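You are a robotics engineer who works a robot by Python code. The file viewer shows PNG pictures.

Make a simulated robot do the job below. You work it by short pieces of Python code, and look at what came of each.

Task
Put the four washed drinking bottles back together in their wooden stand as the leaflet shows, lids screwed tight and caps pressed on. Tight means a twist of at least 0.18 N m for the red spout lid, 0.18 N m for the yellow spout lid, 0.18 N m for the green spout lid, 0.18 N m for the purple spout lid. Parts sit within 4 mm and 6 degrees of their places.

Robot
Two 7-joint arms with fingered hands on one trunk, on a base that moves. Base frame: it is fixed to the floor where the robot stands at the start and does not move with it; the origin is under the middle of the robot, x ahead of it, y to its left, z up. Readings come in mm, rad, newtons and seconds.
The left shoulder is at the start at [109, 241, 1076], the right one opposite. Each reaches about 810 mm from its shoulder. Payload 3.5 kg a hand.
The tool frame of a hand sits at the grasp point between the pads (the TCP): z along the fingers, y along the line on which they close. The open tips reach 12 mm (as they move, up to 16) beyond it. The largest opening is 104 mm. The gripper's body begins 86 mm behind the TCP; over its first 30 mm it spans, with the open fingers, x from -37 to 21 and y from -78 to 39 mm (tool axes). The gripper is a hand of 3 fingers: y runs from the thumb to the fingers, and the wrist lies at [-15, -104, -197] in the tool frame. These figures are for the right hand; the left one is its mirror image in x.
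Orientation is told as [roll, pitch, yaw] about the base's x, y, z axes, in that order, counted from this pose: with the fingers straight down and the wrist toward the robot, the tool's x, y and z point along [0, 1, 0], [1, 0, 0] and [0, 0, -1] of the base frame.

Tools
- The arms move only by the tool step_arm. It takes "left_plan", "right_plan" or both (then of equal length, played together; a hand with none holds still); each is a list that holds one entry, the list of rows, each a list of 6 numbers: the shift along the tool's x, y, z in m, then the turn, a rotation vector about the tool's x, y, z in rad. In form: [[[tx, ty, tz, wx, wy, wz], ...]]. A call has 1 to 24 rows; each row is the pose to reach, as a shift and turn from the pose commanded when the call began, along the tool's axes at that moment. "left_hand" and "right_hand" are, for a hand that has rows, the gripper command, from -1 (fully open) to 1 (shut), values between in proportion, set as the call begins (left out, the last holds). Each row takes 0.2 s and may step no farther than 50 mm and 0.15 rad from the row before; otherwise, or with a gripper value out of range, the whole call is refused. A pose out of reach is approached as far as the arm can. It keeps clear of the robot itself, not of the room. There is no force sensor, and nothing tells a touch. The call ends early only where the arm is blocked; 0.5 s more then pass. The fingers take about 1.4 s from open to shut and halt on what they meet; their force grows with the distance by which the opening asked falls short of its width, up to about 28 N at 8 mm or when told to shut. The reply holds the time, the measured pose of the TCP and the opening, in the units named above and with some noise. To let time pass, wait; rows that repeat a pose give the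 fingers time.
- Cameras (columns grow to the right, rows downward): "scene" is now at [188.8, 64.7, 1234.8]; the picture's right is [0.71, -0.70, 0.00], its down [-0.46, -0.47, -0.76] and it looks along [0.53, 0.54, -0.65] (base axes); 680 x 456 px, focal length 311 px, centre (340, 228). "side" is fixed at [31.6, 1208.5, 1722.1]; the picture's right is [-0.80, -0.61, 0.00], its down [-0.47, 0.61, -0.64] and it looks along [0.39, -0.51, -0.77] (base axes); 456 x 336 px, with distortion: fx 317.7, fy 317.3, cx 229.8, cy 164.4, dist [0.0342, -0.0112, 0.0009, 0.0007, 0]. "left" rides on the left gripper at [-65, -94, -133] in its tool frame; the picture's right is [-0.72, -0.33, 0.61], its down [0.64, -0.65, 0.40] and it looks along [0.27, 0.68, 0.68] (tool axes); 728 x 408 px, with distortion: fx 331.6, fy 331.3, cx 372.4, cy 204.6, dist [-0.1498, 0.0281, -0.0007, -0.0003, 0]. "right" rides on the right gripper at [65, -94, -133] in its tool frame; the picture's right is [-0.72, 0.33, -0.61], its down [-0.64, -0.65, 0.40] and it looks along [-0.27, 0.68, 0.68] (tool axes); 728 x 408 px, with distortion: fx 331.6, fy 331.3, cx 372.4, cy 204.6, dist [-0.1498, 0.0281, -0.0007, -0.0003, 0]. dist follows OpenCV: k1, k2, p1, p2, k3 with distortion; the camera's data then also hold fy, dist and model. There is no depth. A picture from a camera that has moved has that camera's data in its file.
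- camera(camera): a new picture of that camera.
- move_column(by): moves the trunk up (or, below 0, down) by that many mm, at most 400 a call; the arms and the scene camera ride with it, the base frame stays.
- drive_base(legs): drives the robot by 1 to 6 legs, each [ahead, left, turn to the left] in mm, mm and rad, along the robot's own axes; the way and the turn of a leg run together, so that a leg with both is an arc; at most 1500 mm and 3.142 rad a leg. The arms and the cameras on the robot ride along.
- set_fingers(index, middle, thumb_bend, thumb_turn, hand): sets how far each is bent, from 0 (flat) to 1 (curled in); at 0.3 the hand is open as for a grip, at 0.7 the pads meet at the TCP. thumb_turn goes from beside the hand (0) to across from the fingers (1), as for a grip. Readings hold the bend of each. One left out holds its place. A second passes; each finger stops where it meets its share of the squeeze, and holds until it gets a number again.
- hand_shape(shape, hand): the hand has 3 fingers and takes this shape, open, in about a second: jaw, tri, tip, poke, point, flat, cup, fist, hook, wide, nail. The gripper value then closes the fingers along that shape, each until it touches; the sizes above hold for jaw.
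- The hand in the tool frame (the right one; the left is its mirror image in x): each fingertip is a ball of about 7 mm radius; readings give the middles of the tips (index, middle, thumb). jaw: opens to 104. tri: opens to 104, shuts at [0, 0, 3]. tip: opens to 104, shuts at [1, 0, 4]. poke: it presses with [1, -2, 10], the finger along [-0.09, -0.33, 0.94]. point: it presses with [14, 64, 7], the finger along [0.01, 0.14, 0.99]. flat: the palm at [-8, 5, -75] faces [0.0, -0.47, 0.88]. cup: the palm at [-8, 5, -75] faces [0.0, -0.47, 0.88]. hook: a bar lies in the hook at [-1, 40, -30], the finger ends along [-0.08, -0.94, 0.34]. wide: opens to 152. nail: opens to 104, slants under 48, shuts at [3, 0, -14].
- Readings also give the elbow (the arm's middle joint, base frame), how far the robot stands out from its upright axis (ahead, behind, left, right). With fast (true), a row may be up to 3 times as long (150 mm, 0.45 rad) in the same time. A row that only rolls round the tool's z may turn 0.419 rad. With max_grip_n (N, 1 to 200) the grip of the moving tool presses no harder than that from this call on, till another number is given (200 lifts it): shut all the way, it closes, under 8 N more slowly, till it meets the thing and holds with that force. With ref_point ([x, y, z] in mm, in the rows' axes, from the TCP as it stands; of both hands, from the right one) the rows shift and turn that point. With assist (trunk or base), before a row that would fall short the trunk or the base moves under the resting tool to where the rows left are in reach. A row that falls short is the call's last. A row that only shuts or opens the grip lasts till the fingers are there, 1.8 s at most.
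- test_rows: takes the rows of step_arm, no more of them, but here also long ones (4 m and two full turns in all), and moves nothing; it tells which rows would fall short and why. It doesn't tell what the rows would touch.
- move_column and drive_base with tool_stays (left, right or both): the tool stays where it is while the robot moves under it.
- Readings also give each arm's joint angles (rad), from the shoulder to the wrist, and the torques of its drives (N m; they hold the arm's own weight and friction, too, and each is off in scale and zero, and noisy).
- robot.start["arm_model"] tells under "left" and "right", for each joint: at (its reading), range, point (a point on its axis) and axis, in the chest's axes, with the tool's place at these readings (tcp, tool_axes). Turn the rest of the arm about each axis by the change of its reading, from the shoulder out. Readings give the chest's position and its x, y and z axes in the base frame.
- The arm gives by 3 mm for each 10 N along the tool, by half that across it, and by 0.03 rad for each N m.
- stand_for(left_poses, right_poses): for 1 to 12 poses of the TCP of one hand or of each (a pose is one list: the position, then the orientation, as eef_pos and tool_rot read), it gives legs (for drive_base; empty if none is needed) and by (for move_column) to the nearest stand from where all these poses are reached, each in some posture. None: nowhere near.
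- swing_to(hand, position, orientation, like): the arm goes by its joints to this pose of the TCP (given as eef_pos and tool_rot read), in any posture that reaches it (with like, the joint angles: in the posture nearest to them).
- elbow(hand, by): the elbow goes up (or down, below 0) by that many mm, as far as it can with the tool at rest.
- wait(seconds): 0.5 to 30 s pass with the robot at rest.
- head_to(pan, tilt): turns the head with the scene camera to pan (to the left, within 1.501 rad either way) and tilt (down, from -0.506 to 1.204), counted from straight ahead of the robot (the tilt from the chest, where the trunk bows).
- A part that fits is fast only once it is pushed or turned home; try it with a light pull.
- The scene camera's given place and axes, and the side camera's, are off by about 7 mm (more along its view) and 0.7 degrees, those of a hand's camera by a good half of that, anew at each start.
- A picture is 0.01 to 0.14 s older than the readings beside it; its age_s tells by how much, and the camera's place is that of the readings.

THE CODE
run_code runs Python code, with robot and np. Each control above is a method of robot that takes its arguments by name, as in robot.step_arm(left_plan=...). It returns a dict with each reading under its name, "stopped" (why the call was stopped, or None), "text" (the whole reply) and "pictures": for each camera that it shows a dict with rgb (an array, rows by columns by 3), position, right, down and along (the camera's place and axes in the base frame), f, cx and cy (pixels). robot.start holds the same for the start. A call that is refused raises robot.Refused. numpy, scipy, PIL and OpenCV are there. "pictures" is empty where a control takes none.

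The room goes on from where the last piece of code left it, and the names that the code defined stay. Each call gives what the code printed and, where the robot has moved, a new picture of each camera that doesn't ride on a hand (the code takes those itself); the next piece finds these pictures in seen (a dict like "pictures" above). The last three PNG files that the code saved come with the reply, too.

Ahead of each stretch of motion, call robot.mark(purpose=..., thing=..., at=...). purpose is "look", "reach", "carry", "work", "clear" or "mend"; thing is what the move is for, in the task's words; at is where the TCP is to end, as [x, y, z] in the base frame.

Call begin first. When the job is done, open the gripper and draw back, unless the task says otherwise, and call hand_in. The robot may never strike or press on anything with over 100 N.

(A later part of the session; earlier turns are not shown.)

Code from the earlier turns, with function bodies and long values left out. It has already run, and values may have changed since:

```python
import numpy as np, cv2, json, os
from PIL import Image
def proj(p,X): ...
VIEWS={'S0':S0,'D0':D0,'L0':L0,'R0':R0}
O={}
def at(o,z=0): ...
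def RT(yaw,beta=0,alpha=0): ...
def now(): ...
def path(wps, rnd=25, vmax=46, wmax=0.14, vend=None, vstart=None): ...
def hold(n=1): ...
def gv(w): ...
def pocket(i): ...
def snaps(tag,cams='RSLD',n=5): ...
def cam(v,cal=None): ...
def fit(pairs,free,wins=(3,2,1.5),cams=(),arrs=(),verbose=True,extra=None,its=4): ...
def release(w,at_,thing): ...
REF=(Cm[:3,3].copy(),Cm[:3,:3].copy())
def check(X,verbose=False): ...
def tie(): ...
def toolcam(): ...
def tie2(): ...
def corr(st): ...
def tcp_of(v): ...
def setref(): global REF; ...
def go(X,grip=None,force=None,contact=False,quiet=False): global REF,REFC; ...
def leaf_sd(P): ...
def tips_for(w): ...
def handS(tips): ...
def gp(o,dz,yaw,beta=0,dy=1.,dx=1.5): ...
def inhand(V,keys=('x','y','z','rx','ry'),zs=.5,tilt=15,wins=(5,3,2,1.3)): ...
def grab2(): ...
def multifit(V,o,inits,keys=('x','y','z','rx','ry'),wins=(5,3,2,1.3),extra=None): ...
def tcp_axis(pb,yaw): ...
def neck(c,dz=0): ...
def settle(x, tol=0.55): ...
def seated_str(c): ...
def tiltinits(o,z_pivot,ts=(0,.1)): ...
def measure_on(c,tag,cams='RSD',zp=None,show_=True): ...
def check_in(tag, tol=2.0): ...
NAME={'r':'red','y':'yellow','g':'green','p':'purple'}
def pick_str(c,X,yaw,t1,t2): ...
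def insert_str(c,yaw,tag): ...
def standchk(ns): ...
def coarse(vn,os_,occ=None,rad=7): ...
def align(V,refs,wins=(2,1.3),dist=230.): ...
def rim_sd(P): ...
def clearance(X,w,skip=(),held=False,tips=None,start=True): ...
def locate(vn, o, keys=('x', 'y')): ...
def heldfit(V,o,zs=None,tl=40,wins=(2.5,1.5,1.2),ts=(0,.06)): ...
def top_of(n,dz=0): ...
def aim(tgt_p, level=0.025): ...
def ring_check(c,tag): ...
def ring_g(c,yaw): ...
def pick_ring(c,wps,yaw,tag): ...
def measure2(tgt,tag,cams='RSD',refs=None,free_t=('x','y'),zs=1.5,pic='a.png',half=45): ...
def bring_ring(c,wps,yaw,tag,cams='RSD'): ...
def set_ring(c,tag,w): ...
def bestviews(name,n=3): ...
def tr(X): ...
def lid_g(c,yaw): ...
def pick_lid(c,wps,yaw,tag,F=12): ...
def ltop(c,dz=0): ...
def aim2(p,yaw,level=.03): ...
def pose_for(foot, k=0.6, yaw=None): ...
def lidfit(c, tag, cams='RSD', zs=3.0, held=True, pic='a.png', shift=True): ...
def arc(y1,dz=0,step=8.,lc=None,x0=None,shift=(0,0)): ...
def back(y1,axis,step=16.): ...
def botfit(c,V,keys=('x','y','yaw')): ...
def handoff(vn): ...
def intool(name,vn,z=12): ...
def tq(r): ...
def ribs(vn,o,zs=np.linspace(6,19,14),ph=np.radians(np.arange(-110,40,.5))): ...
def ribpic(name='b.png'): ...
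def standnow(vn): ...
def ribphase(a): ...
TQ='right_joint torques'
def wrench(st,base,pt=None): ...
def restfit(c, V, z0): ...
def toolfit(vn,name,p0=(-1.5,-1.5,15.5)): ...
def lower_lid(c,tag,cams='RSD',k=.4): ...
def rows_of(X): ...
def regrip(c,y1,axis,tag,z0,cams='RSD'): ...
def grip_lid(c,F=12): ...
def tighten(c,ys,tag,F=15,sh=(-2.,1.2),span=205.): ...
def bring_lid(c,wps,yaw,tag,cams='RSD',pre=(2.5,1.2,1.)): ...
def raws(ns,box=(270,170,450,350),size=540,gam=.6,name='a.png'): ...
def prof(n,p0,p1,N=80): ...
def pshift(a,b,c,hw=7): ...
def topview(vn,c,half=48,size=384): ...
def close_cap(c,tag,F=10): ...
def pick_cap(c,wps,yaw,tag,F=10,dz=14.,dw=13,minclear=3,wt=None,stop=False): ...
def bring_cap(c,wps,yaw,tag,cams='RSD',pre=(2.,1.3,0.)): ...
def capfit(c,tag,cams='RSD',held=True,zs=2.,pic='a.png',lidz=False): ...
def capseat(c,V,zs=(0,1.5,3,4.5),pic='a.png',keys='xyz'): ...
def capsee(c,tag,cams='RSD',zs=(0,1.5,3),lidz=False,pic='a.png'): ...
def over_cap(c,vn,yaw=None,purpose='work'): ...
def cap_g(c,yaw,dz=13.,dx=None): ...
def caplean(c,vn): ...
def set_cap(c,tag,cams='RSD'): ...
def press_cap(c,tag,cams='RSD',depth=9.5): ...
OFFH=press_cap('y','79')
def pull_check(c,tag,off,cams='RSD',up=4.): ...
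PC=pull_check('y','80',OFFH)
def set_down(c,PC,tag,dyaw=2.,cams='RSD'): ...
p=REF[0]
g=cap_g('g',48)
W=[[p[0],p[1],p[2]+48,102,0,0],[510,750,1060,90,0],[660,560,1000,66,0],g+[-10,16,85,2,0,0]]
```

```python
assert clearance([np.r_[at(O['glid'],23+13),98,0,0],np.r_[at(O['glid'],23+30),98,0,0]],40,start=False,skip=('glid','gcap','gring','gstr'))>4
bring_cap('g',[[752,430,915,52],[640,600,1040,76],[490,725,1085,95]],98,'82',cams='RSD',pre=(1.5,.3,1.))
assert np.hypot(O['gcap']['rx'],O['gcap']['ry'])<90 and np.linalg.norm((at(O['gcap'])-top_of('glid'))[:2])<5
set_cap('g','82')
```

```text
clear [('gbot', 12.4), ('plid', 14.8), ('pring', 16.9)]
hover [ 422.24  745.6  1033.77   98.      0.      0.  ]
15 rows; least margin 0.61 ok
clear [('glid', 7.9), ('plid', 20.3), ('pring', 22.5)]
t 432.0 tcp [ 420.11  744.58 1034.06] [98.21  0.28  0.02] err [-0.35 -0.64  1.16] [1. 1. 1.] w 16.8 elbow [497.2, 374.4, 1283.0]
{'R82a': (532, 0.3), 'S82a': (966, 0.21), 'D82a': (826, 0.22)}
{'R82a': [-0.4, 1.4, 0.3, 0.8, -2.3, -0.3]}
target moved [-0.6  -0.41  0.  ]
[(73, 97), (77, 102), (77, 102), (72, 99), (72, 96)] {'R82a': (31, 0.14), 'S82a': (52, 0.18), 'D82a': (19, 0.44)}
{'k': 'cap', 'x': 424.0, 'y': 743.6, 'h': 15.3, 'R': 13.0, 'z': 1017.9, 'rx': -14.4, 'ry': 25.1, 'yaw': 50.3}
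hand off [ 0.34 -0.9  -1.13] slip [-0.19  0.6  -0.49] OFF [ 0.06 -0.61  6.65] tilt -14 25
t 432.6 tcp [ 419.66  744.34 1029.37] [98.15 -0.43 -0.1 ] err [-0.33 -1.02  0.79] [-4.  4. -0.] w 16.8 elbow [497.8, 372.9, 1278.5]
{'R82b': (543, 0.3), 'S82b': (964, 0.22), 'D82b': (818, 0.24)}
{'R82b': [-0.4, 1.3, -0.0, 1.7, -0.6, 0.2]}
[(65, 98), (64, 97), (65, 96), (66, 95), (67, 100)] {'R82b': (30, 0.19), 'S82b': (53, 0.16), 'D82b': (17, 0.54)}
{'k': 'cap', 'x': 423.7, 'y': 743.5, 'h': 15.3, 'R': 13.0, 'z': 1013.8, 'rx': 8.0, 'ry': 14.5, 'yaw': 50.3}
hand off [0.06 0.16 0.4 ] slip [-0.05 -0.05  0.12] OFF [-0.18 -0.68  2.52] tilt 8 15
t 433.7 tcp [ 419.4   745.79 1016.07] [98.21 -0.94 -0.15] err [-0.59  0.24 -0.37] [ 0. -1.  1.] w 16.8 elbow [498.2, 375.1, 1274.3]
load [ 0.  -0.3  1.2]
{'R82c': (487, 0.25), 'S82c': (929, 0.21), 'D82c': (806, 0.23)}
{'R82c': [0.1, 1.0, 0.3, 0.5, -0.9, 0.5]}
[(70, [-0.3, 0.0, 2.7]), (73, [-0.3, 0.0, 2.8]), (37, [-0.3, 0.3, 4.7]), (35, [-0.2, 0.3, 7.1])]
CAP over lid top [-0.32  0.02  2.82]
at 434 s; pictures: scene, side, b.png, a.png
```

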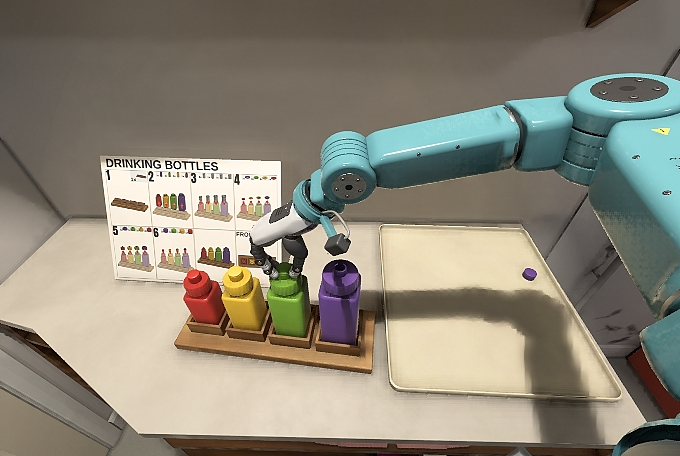

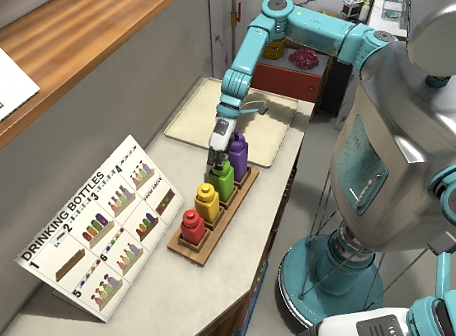

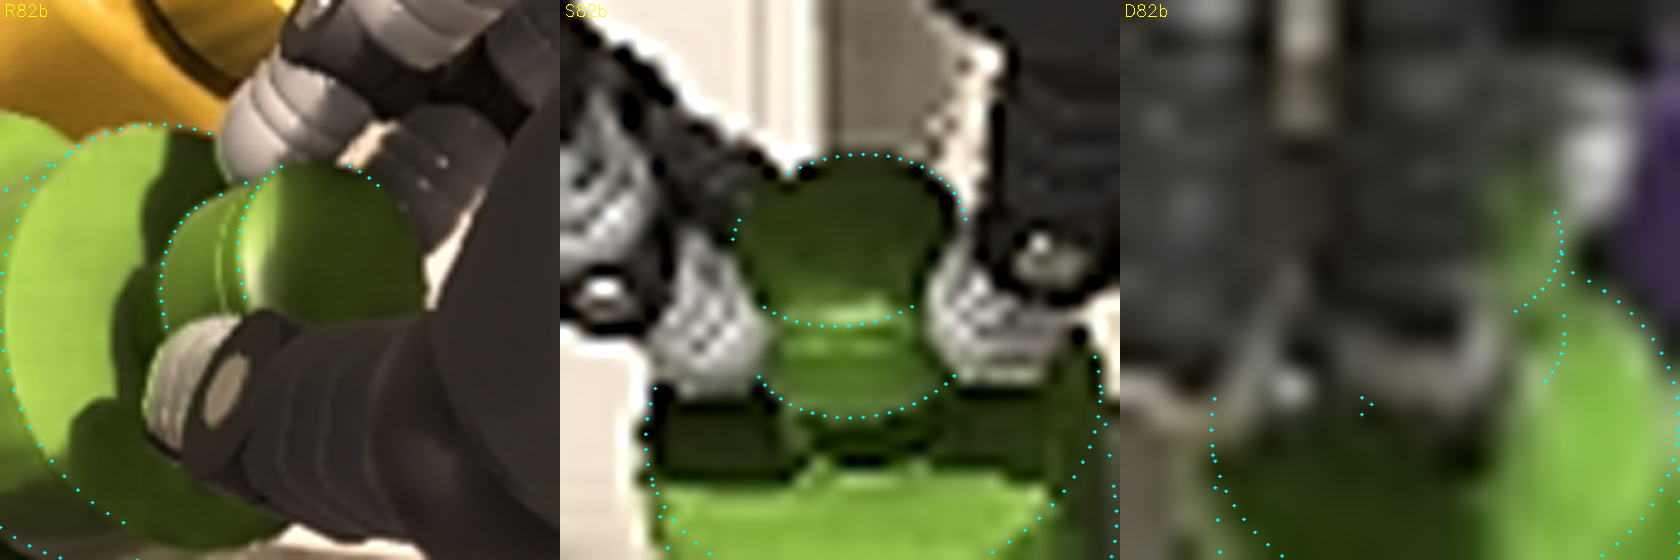

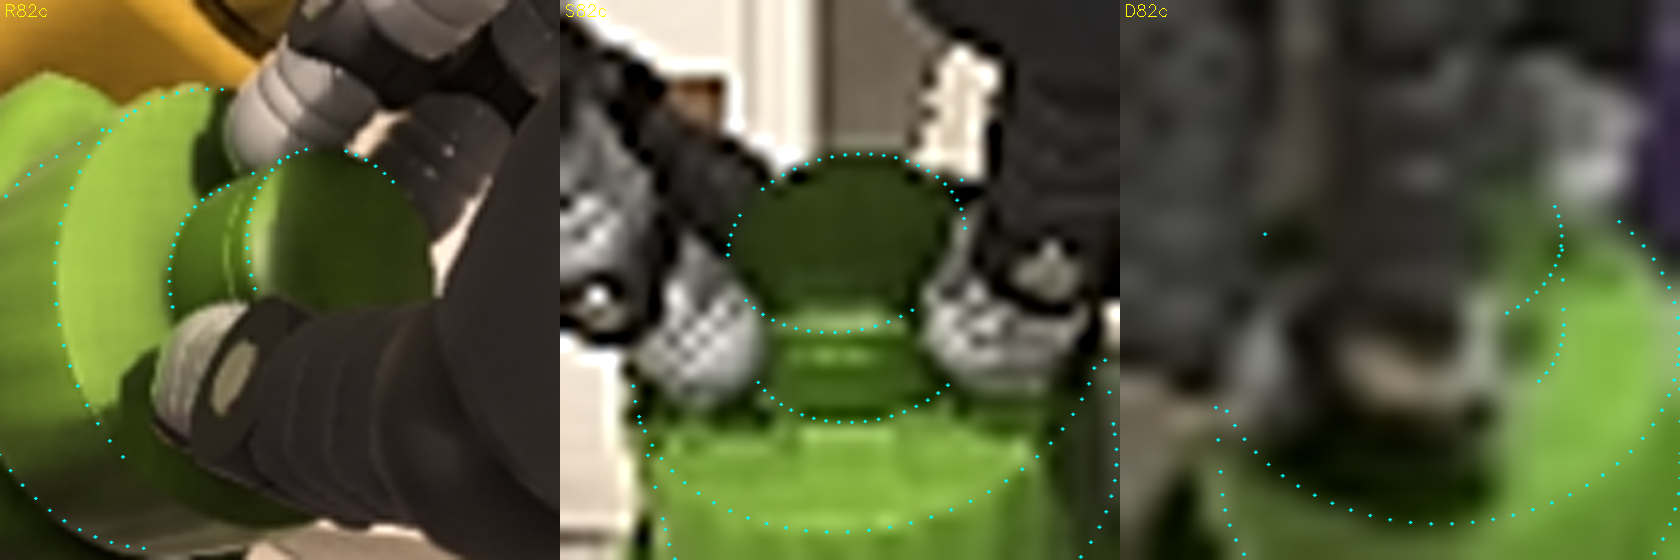

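```python
OFFH=press_cap('g','83');gap=at(O['gcap'])[2]-at(O['glid'],23)[2]
Image.open('a.png').save('c.png');assert gap<1.3
PC=pull_check('g','84',OFFH)
```

```text
t 435.1 tcp [ 419.47  745.8  1016.41] [98.18 -0.95 -0.17] err [-0.52  0.26 -0.03] [ 1. -1.  0.] w 38.1 elbow [497.6, 373.9, 1274.5]
{'R83a': (414, 0.21), 'S83a': (832, 0.19), 'D83a': (699, 0.21)}
{'R83a': [-0.0, 1.0, 0.2, 0.3, -0.6, 0.5]}
[(117, -0.7)]
LID moved [-0.11  0.75 -0.7 ]
[(109, [0.9, -0.4, 2.2]), (111, [0.9, -0.4, 2.2]), (105, [0.8, -0.4, 2.5])]
CAP over lid top [ 0.88 -0.39  2.23]
t 435.9 tcp [ 423.06  744.66 1036.98] [98.14 -0.14 -0.06] err [-0.5  -0.53  1.55] [ 1. -2. -0.] w 37.8 elbow [497.6, 372.8, 1283.0]
t 439.2 tcp [ 423.16  747.09 1028.29] [98.04 -0.25 -0.71] err [-0.5   1.95 10.37] [13. -3. -2.] w 0.0 elbow [496.9, 370.7, 1278.1]
press [  1.8  -0.7 -13. ] [[5.1, -0.9, 3.2], [-12.8, 0.1, 2.2], [-3.5, 0.5, -0.1]]
{'R83b': (489, 0.26), 'S83b': (858, 0.2), 'D83b': (733, 0.21)}
{'R83b': [-1.3, 0.9, 0.4, 2.0, -2.5, -1.7]}
[(136, -0.2)]
LID moved [ 0.2  -0.4  -0.22]
[(100, [0.7, 0.1, 0.8]), (98, [0.7, 0.1, 0.9]), (98, [0.6, 0.1, 0.9])]
CAP over lid top [0.69 0.06 0.81]
gap 2.2 -> 0.8
t 440.6 tcp [ 422.9   744.77 1015.65] [98.18 -0.24 -0.03] err [0.68 0.   0.98] [ 1. -4.  1.] w 35.9 elbow [499.7, 372.6, 1269.9]
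{'R84a': (429, 0.21), 'S84a': (842, 0.21), 'D84a': (720, 0.22)}
{'R84a': [-1.0, 0.5, 0.1, 1.1, -2.0, 1.6]}
[(120, 0.4)]
LID moved [-0.2   0.17  0.38]
[(124, [0.7, 0.1, 0.7]), (125, [0.7, 0.1, 0.8]), (122, [0.7, 0.1, 0.8])]
CAP over lid top [0.72 0.07 0.78]
cap in tool [-2.4   0.3  15.03]
t 442.0 tcp [ 422.75  744.59 1015.07] [98.18 -0.21 -0.  ] err [ 0.52 -0.18  0.4 ] [ 1. -4.  1.] w 21.2 elbow [499.7, 372.6, 1269.9]
[[5.7, 16.6, 4.6], [-11.8, 18.5, 4.7], [-0.4, -16.7, 2.9]]
t 442.7 tcp [ 423.06  742.95 1018.1 ] [98.1  -0.06  0.05] err [ 0.88 -1.84 -0.56] [-1. -1. -1.] w 20.1 elbow [496.2, 374.3, 1276.1]
[-0.1 -0.7  1.2] [[5.7, 16.6, 4.6], [-11.8, 18.5, 4.7], [-0.4, -16.7, 2.9]]
{'R84b': (462, 0.25), 'S84b': (848, 0.2), 'D84b': (715, 0.21)}
{'R84b': [-0.6, -0.1, -0.1, 2.4, -1.2, -0.7]}
[(79, 1.2), (108, 2.8), (112, 3.0), (111, 3.0), (113, 3.3)]
LID moved [0.33 0.31 3.29]
[(68, [0.3, -0.3, 1.3]), (67, [0.5, -0.3, 1.4]), (56, [0.3, -0.3, 2.4])]
CAP over lid top [ 0.26 -0.35  1.29]
PULL: bottle rose 3.3 gap 0.8 -> 1.3
at 443 s; pictures: scene, side, c.png, a.png, b.png
```

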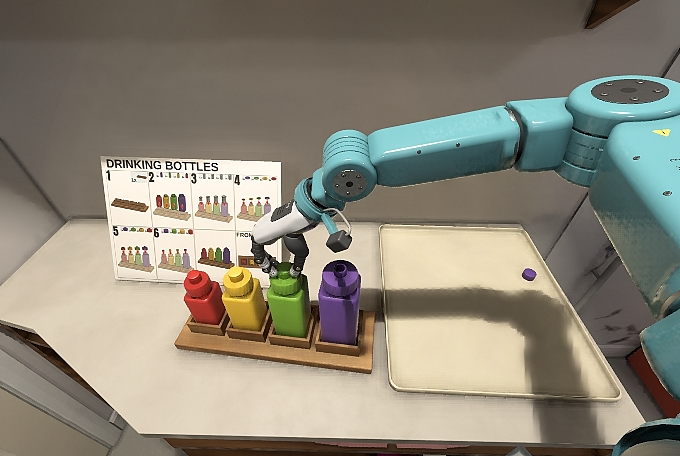

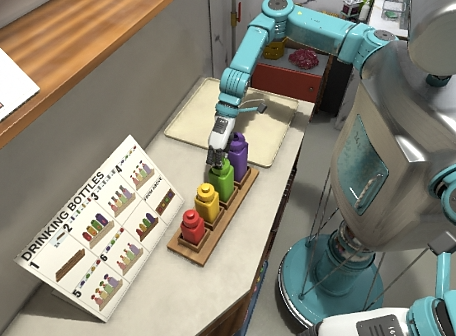

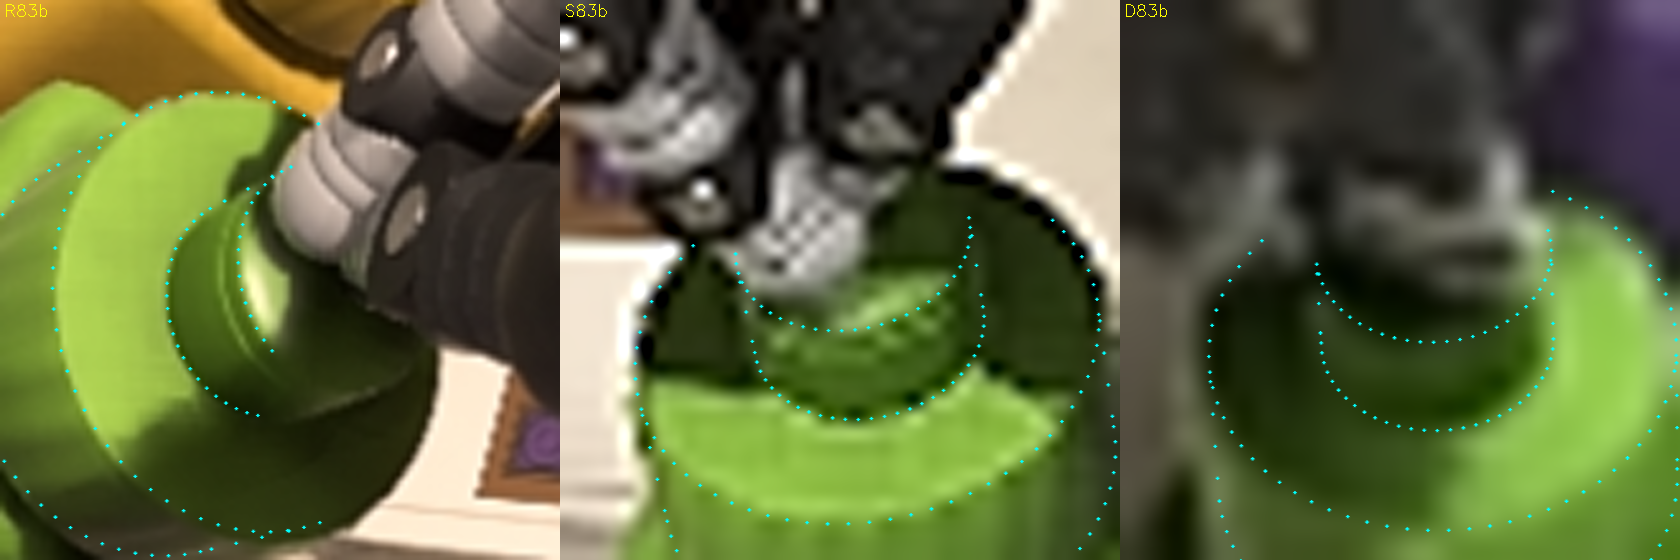

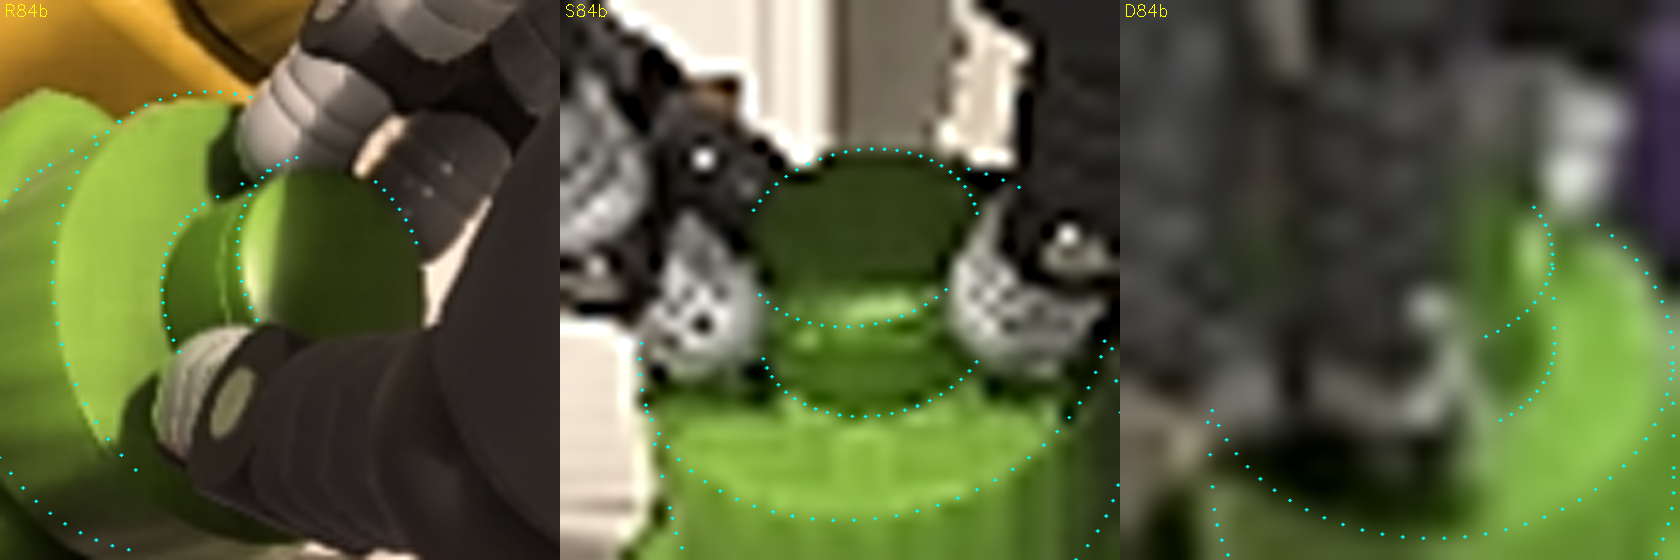

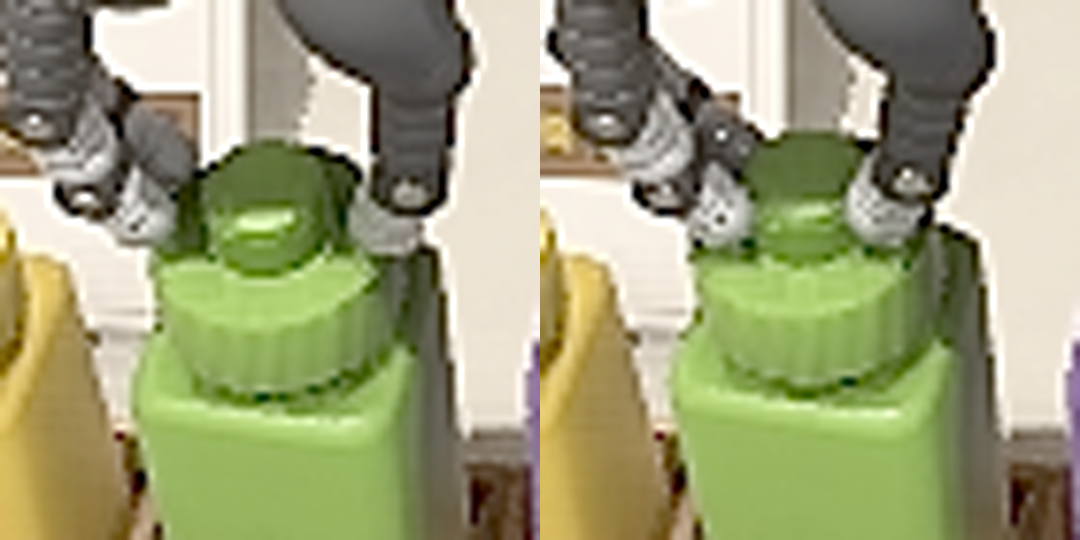

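```python
set_down('g',PC,'84c',dyaw=2.5);assert at(O['gcap'])[2]-at(O['glid'],23)[2]<1.3
p=REF[0];g=cap_g('p',38)
W=[[p[0],p[1],p[2]+50,98,0,0],[520,670,1080,86,0],[660,420,1000,58,0],g+[-10,18,85,2,0,0]]
pick_cap('p',W,38,'85',dz=13.3,dw=13)
x,ln=caplean('p','R85c')
```

```text
t 443.4 tcp [ 423.01  744.87 1014.39] [100.48  -0.18  -0.04] err [0.83 0.14 0.5 ] [ 1. -3. -3.] w 20.1 elbow [499.9, 371.9, 1269.6]
t 444.8 tcp [ 423.29  744.5  1013.8 ] [100.4   -0.14   0.04] err [ 1.11 -0.23 -0.09] [-0. -3. -4.] w 37.6 elbow [499.9, 371.9, 1269.6]
{'R84c': (418, 0.19), 'S84c': (851, 0.21), 'D84c': (725, 0.21)}
{'R84c': [-0.9, 0.5, -0.5, 2.2, -1.6, -0.0]}
[(116, 0.3), (112, 0.3)]
LID moved [ 0.58 -0.33  0.29]
[(123, [0.6, 0.2, 0.5]), (122, [0.7, 0.2, 0.5])]
CAP over lid top [0.65 0.17 0.54]
18 rows; least margin 0.6 ok
clear [('pcap', 10.0), ('plid', 25.9), ('rim', 37.5)]
clear [('rim', 29.6), ('wall', 131.3), ('stand', 340.8)]
t 448.9 tcp [741.68 252.06 845.69] [38.01  0.01 -0.09] err [ 1.68 -0.16  0.09] [1. 4. 3.] w 40.1 elbow [440.7, 182.6, 1203.2]
refined {'x': (739.0, -0.2), 'y': (249.8, -0.1)} {'R85a': (62, 0.12)}
   from [739.43 251.06] free z [739.09 249.79 806.25]
t 449.7 tcp [738.83 251.43 818.7 ] [38.07 -0.08 -0.13] err [ 1.1   0.23 -0.86] [ 0. -3.  1.] w 40.1 elbow [437.4, 187.8, 1180.7]
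refined {'x': (738.5, 0.1), 'y': (249.9, -0.1)} {'R85b': (53, 0.17)}
   from [739.04 249.78] free z [738.86 250.   805.76]
cap in tool [-0.96 -1.25 12.37]
t 451.4 tcp [739.06 251.41 819.  ] [38.   -0.14 -0.15] err [ 1.32  0.21 -0.56] [-0. -4.  0.] w 20.1 elbow [440.9, 190.2, 1183.1]
[[7.4, 16.8, 4.0], [-10.8, 17.2, 3.9], [0.3, -18.8, 3.1]]
t 452.4 tcp [738.01 249.77 850.03] [38.01  0.01 -0.16] err [ 0.19 -1.61  0.37] [ 2. -2.  0.] w 19.8 elbow [434.0, 178.0, 1204.5]
[[7.4, 16.8, 4.0], [-10.8, 17.2, 3.9], [0.3, -18.8, 3.1]]
refined {'x': (737.3, 0.2), 'y': (247.7, -0.1)} {'R85c': (43, 0.33)}
[-1.24 -1.86 12.67] [-0.  0. -1.]
[(25, 43), (19, 32), (21, 39), (32, 43), (19, 37), (14, 29), (23, 37), (26, 36), (17, 30)] {'R85c': (43, 0.19)}
{'k': 'cap', 'x': 737.8, 'y': 247.2, 'h': 15.3, 'R': 14.0, 'z': 837.3, 'rx': -56.0, 'ry': -26.9, 'yaw': 0.0}
  in tool [-1.92 -1.76 12.73] [ 0.06  0.02 -1.  ]
at 452 s; pictures: scene, side, b.png, a.png
```

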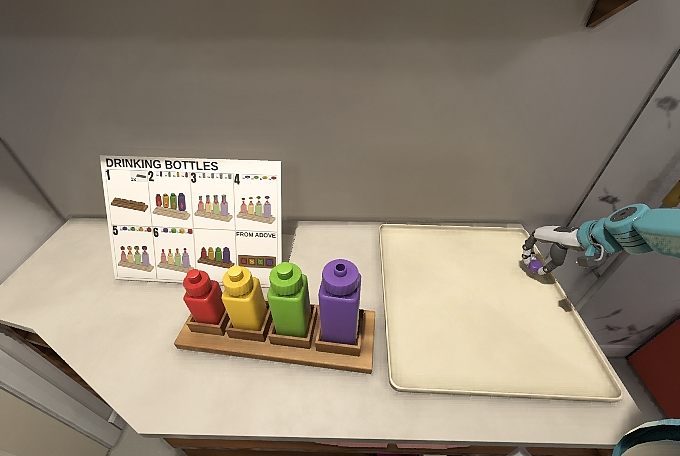

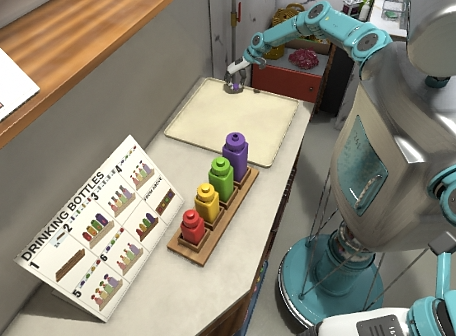

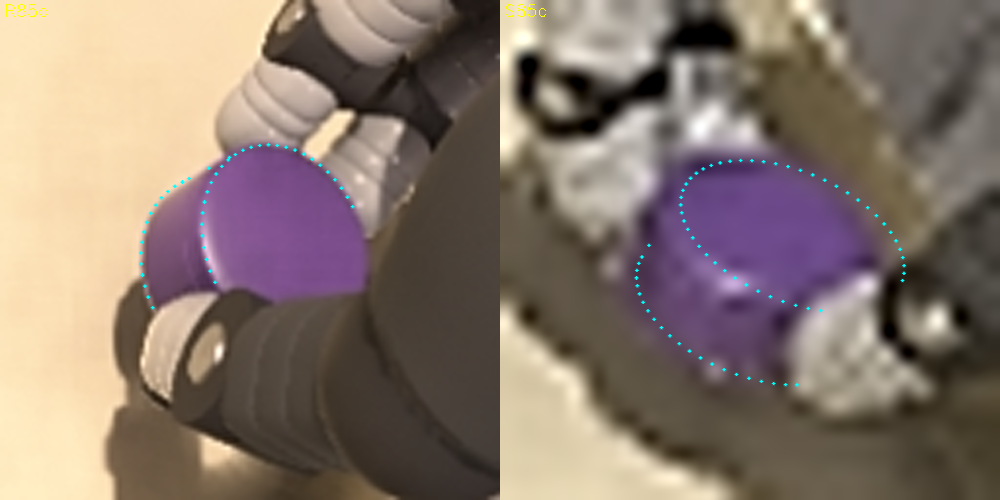

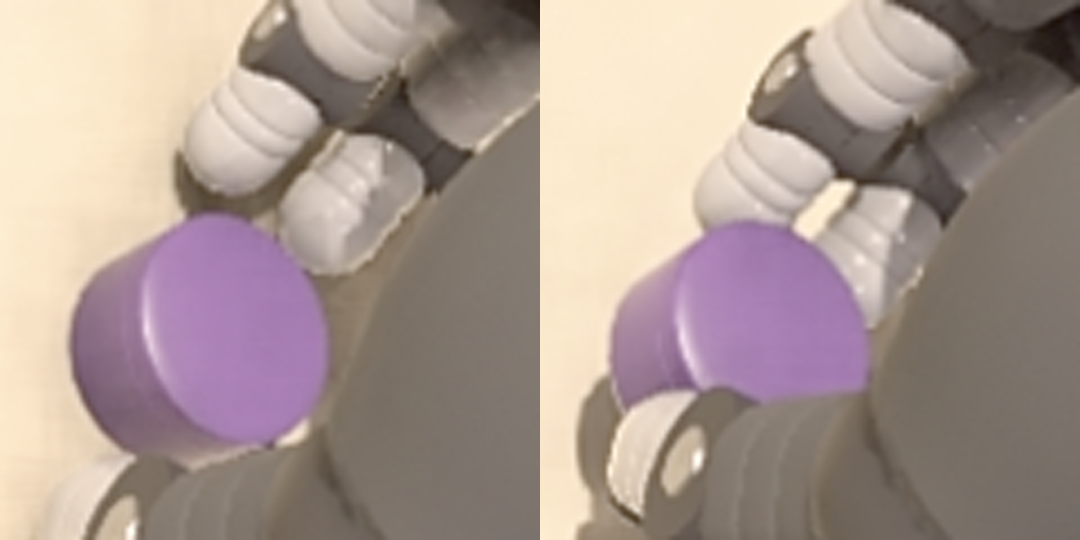

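```python
bring_cap('p',[[730,265,915,42],[620,470,1050,72],[485,625,1105,94]],98,'86',cams='RSD',pre=(.8,.8,.5))
assert np.hypot(O['pcap']['rx'],O['pcap']['ry'])<100 and np.linalg.norm((at(O['pcap'])-top_of('plid'))[:2])<5
set_cap('p','86')
```

```text
hover [ 440.13  653.16 1051.28   98.      0.      0.  ]
16 rows; least margin 0.39 ok
clear [('plid', 7.5), ('pring', 22.4), ('pstr', 26.1)]
t 456.0 tcp [ 437.93  651.84 1051.05] [98.27  0.38 -0.22] err [-0.33 -0.94  0.15] [3. 3. 1.] w 19.4 elbow [481.0, 275.6, 1198.1]
{'R86a': (678, 0.25), 'S86a': (975, 0.22), 'D86a': (906, 0.21)}
{'R86a': [0.6, -0.6, 0.2, -0.3, -3.1, -0.0]}
target moved [-1.05 -0.21  0.  ]
[(90, 128), (80, 129), (96, 133), (92, 128), (84, 123)] {'R86a': (38, 0.32), 'S86a': (68, 0.17), 'D86a': (27, 0.17)}
{'k': 'cap', 'x': 440.1, 'y': 652.0, 'h': 15.3, 'R': 14.0, 'z': 1038.8, 'rx': -31.5, 'ry': -17.4, 'yaw': 60.3}
hand off [-0.5   0.23  0.15] slip [1.29 1.53 0.33] OFF [0.36 1.49 7.74] tilt -32 -17
t 456.6 tcp [ 438.93  650.88 1045.69] [98.36  0.53 -1.23] err [1.03 0.3  0.6 ] [ 1. -2.  3.] w 19.4 elbow [479.6, 268.8, 1194.2]
{'R86b': (687, 0.23), 'S86b': (971, 0.2), 'D86b': (910, 0.21)}
{'R86b': [-0.7, -0.1, -0.0, -1.6, -2.3, 0.3]}
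[(88, 132), (88, 129), (90, 123), (87, 128), (87, 125)] {'R86b': (35, 0.25), 'S86b': (66, 0.18), 'D86b': (22, 0.24)}
{'k': 'cap', 'x': 441.0, 'y': 649.8, 'h': 15.3, 'R': 14.0, 'z': 1032.8, 'rx': -41.8, 'ry': -25.4, 'yaw': 60.3}
hand off [-0.15 -0.9  -0.83] slip [ 0.06 -0.5   0.12] OFF [ 1.21 -0.66  1.66] tilt -42 -25
t 457.7 tcp [ 438.84  649.38 1034.87] [98.21  1.05 -1.84] err [ 1.49 -1.85  1.09] [-2.  1.  0.] w 20.8 elbow [478.5, 266.7, 1189.8]
load [-0.  -0.4  0.9]
{'R86c': (656, 0.22), 'S86c': (965, 0.21), 'D86c': (909, 0.2)}
{'R86c': [-0.5, -0.6, 1.2, 0.5, -2.1, -2.0]}
[(87, [0.2, 0.0, 2.5]), (87, [0.2, 0.0, 2.6]), (58, [0.3, -0.1, 2.9]), (43, [0.3, 0.3, 8.4])]
CAP over lid top [0.2  0.03 2.51]
at 458 s; pictures: scene, side, b.png, a.png
```

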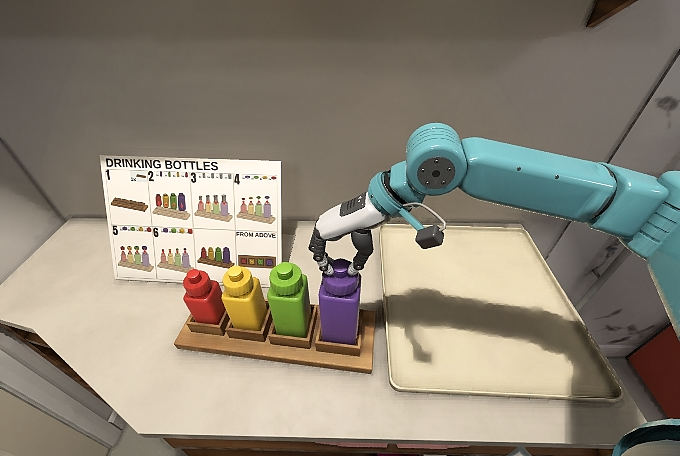

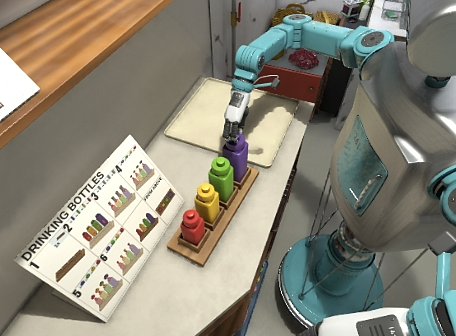

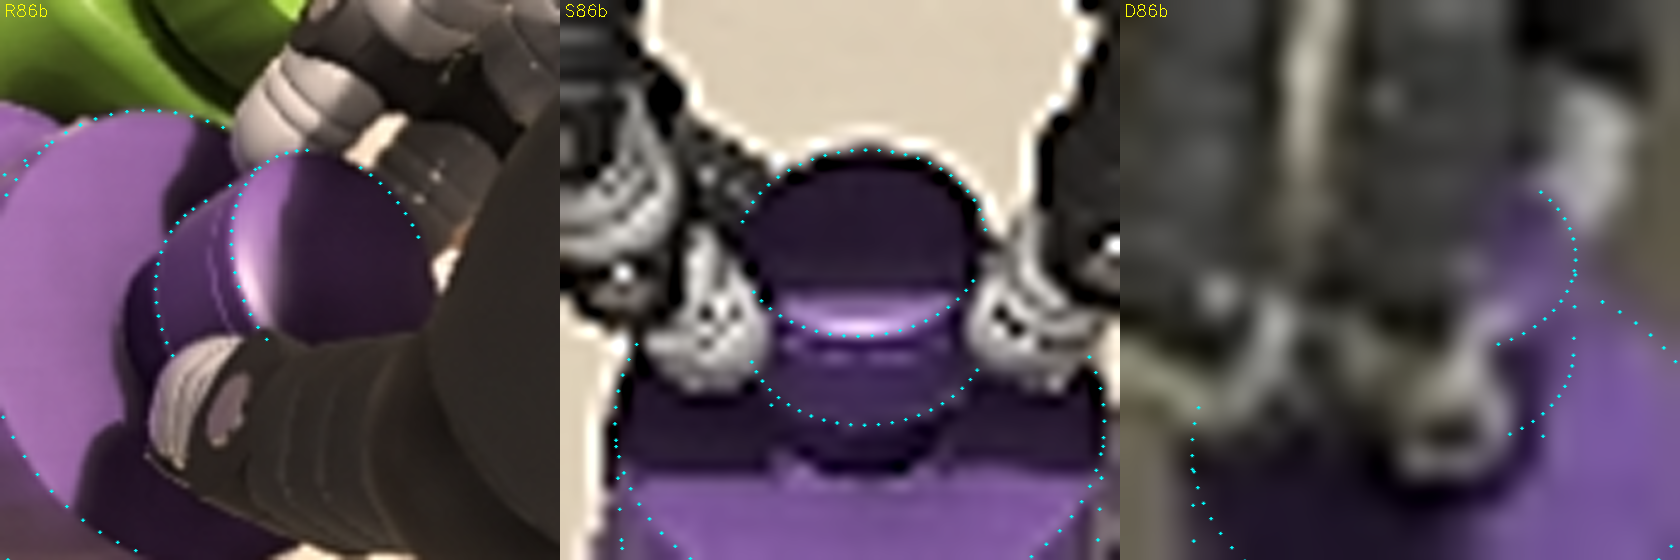

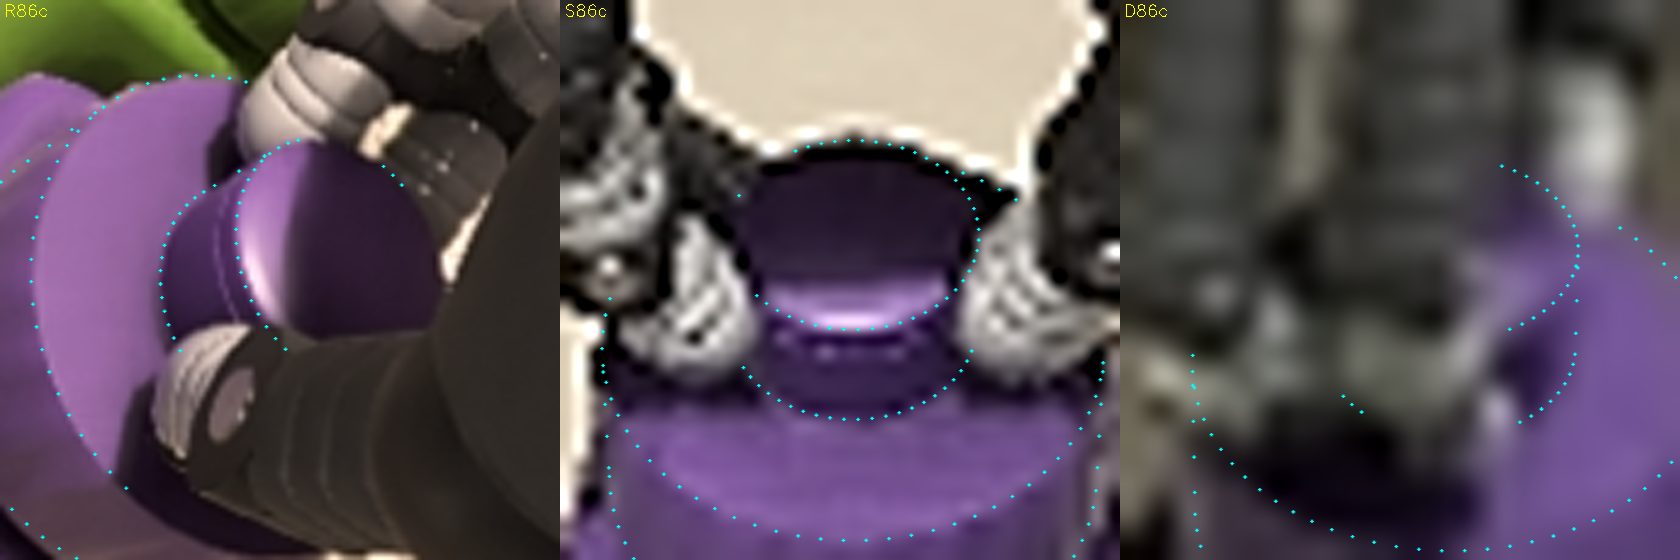

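```python
OFFH=press_cap('p','87');gap=at(O['pcap'])[2]-at(O['plid'],23)[2]
Image.open('a.png').save('c.png');assert gap<1.3
PC=pull_check('p','88',OFFH)
```

```text
t 459.1 tcp [ 438.9   649.34 1035.24] [98.21  1.02 -1.87] err [ 1.55 -1.88  1.46] [-2.  0.  0.] w 38.7 elbow [478.5, 266.7, 1189.8]
{'R87a': (581, 0.2), 'S87a': (842, 0.21), 'D87a': (810, 0.2)}
{'R87a': [-0.7, -0.6, 1.3, 0.5, -1.9, -2.0]}
[(114, 0.2)]
LID moved [ 0.   -0.08  0.22]
[(118, [0.5, -0.2, 1.8]), (117, [0.5, -0.2, 1.9]), (112, [0.5, -0.1, 1.9])]
CAP over lid top [ 0.53 -0.2   1.85]
t 460.0 tcp [ 442.71  648.55 1056.62] [98.26  0.09 -0.01] err [ 2.59 -1.49  0.61] [0. 2. 1.] w 38.8 elbow [480.4, 272.2, 1197.2]
t 463.4 tcp [ 439.92  651.58 1048.07] [98.27 -0.12 -0.73] err [-0.33  1.59  9.52] [13. -0.  1.] w 0.1 elbow [481.0, 272.1, 1197.4]
press [  1.3  -1.7 -16.3] [[5.1, 1.4, 4.4], [-11.4, -0.5, 1.5], [-2.3, -2.3, 1.6]]
{'R87b': (623, 0.22), 'S87b': (846, 0.2), 'D87b': (808, 0.2)}
{'R87b': [-0.7, -0.2, 0.9, -0.1, -2.3, -1.0]}
[(133, -0.2)]
LID moved [ 0.08 -0.09 -0.18]
[(91, [0.5, 0.1, 0.4]), (91, [0.5, 0.1, 0.4]), (90, [0.5, 0.1, 0.5])]
CAP over lid top [0.51 0.13 0.41]
gap 1.8 -> 0.4
t 464.7 tcp [ 440.19  647.97 1035.77] [98.36  0.06 -0.  ] err [ 1.32 -1.87  0.03] [-0.  1.  3.] w 38.4 elbow [479.5, 268.4, 1194.0]
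{'R88a': (586, 0.21), 'S88a': (849, 0.2), 'D88a': (809, 0.2)}
{'R88a': [-0.2, -0.8, 0.5, -0.4, -2.1, 0.3]}
[(116, -0.2)]
LID moved [ 0.05  0.12 -0.23]
[(118, [0.5, -0.1, 1.1]), (118, [0.5, -0.1, 1.2]), (117, [0.5, -0.1, 1.2])]
CAP over lid top [ 0.5  -0.11  1.1 ]
cap in tool [-1.3   1.69 15.32]
t 466.0 tcp [ 439.97  648.22 1035.8 ] [98.39  0.05 -0.02] err [ 1.1  -1.61  0.07] [0. 1. 3.] w 22.2 elbow [479.5, 268.4, 1194.0]
[[6.1, 19.2, 3.8], [-11.1, 20.2, 3.9], [0.5, -17.3, 3.1]]
t 466.9 tcp [ 438.22  649.05 1039.25] [98.31  0.1   0.1 ] err [-0.61 -0.8  -0.47] [-2.  1.  2.] w 21.3 elbow [481.5, 271.8, 1194.8]
[-0.2 -0.2  2. ] [[5.6, 17.8, 4.4], [-11.0, 19.3, 4.0], [0.2, -17.8, 3.2]]
{'R88b': (596, 0.23), 'S88b': (846, 0.2), 'D88b': (808, 0.2)}
{'R88b': [0.4, 0.7, 0.5, 0.1, -0.4, -0.8]}
[(82, 2.5), (118, 3.5), (118, 3.3), (117, 3.3), (115, 3.2)]
LID moved [0.06 0.11 3.48]
[(78, [0.5, -0.0, 1.0]), (78, [0.4, -0.0, 1.2]), (73, [0.4, 0.0, 1.4])]
CAP over lid top [ 0.46 -0.    1.03]
PULL: bottle rose 3.5 gap 1.1 -> 1.0
at 467 s; pictures: scene, side, c.png, a.png, b.png
```

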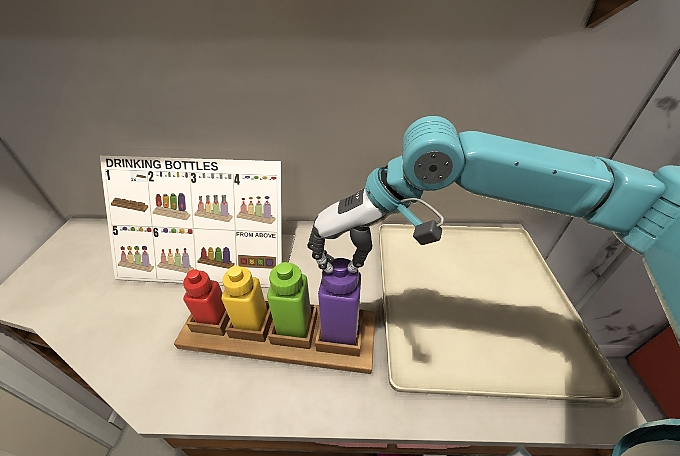

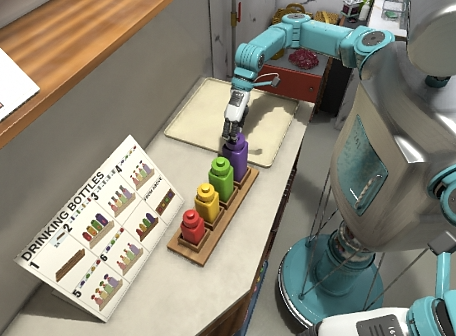

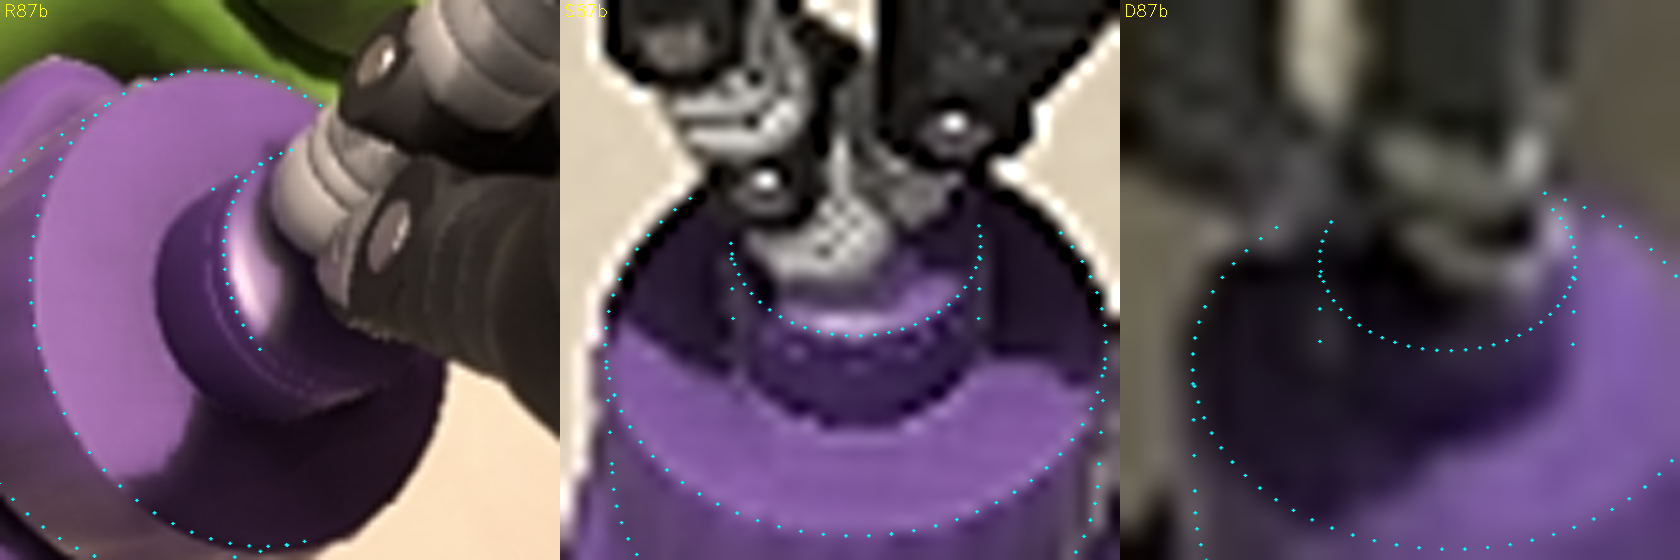

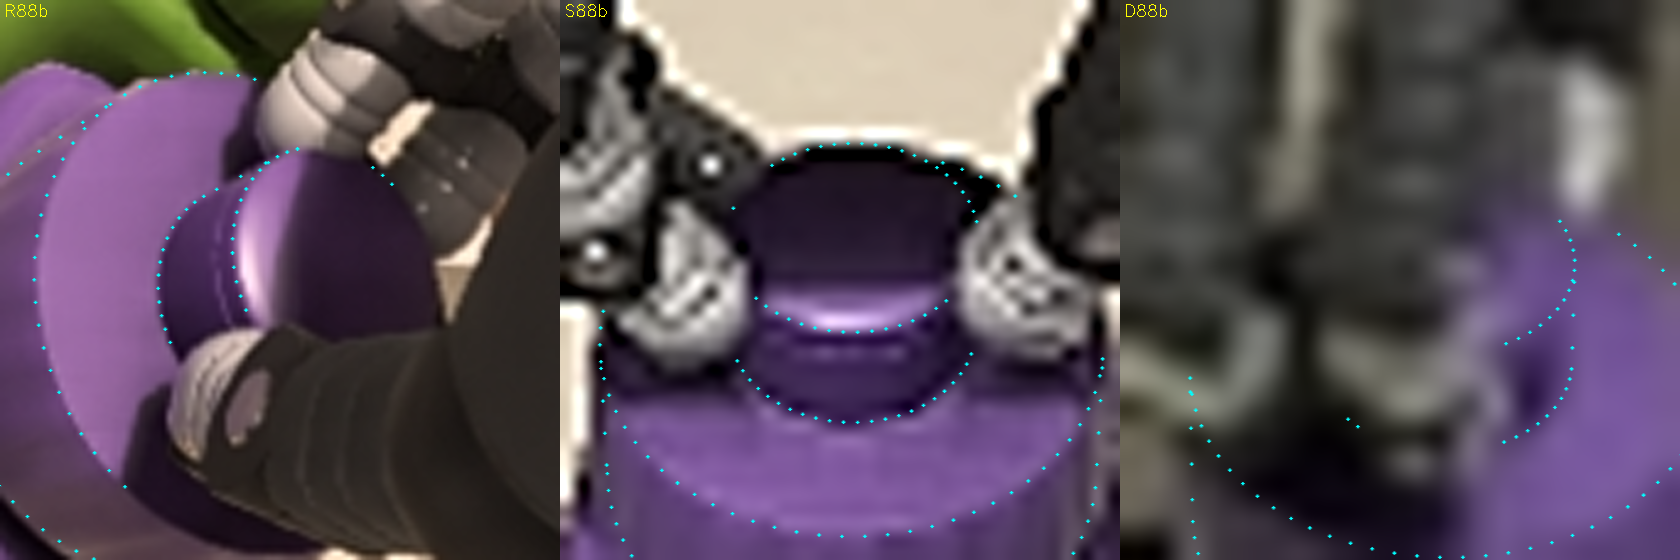

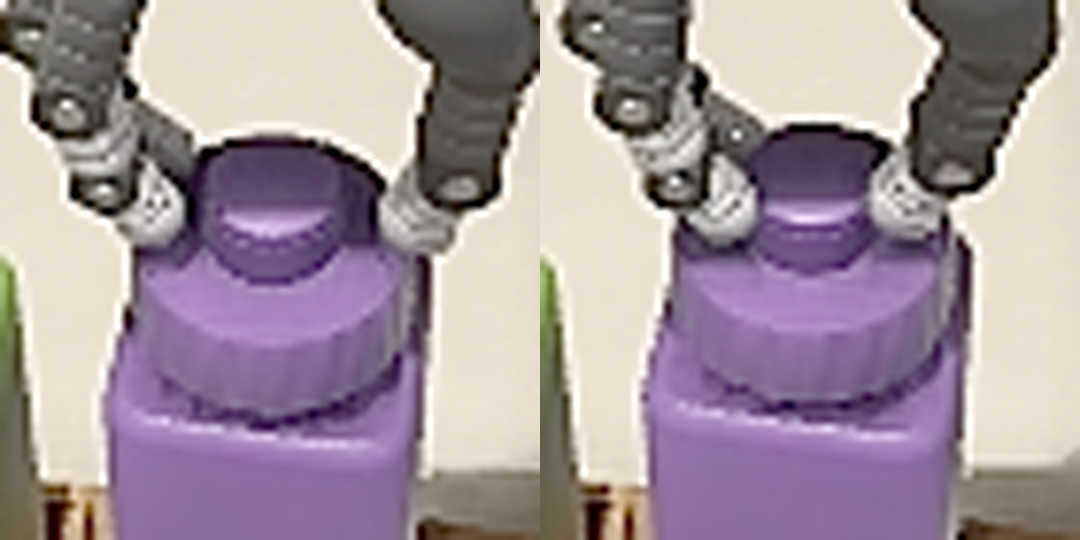

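```python
set_down('p',PC,'88c',dyaw=3.)
p=REF[0];X=path([[p[0],p[1],p[2]+55,100,0,0],[520,560,1105,92,0],[590,430,1090,82,0]],rnd=16);check(X);assert clearance(X[1:],104,start=False)>8
robot.mark(purpose='clear',thing='purple cap',at=X[-1][:3].round().tolist())
r=go(X,grip=-1);V=snaps('89','RSDL',n=8)
print('stand',standnow('S89'))
for i,c in enumerate('rygp'):
    o=O[c+'lid'];occ=list(O.values());fit([(n,o,occ) for n in('S89','D89')],[(o,k) for k in'xyz'],wins=(2.5,1.5,1.2),verbose=False)
    print(c,'lid off pocket axis',(at(o)[:2]-pocket(i)[:2]).round(1),'z',round(float(o['z']),1),end=' ');capseat(c,['S89','D89'],zs=(0,1.5),pic=None)
im=VIEWS['S89']['rgb'].clip(0,255).astype(np.uint8);Image.fromarray(cv2.resize(im[145:385,90:400],(1550,1200),interpolation=cv2.INTER_CUBIC)).save('a.png')
Image.fromarray(np.hstack([topview('S89',c) for c in'rygp'])).save('b.png');Image.fromarray(VIEWS['R89']['rgb'].clip(0,255).astype(np.uint8)).resize((1456,816),Image.BICUBIC).save('c.png')
```

```text
t 467.7 tcp [ 439.4   650.67 1036.39] [101.27  -0.08  -0.05] err [0.58 0.91 1.45] [ 1. -1.  1.] w 21.2 elbow [478.3, 273.9, 1194.7]
t 469.1 tcp [ 439.59  650.62 1035.76] [101.25  -0.05   0.  ] err [0.77 0.86 0.82] [ 0. -1.  1.] w 38.6 elbow [478.3, 273.9, 1194.7]
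{'R88c': (573, 0.21), 'S88c': (843, 0.19), 'D88c': (808, 0.2)}
{'R88c': [-0.6, 1.0, -0.4, 0.3, -3.7, -0.1]}
[(117, 0.3), (116, 0.2)]
LID moved [-0.57 -0.91  0.32]
[(124, [0.5, 0.1, 0.9]), (123, [0.5, 0.1, 0.9])]
CAP over lid top [0.52 0.12 0.87]
9 rows; least margin 0.4 ok
clear [('pcap', 42.1), ('plid', 46.3), ('pring', 61.3)]
t 471.4 tcp [ 590.19  429.98 1090.31] [82.05 -0.15  0.1 ] err [-0.01 -0.52 -0.78] [-3.  0.  1.] w 102.9 elbow [392.9, 128.7, 1273.3]
stand [418.7  779.74   9.72]
r lid off pocket axis [-0.8 -1.2] z 935.4 [(125, [0.2, -0.1, 1.0]), (125, [0.2, -0.1, 1.0])]
CAP over lid top [ 0.22 -0.14  1.  ]
y lid off pocket axis [-0.7 -0. ] z 955.5 [(117, [-0.1, -0.0, 1.5]), (117, [-0.1, -0.0, 1.5])]
CAP over lid top [-0.12 -0.02  1.52]
g lid off pocket axis [-0.1 -0.8] z 975.9 [(116, [0.2, 0.3, 1.1]), (116, [0.2, 0.3, 1.1])]
CAP over lid top [0.21 0.27 1.06]
p lid off pocket axis [-1.2 -1. ] z 996.2 [(111, [0.1, -0.0, 1.0]), (111, [0.1, -0.0, 1.0])]
CAP over lid top [ 0.07 -0.01  1.04]
at 471 s; pictures: scene, side, a.png, b.png, c.png
```

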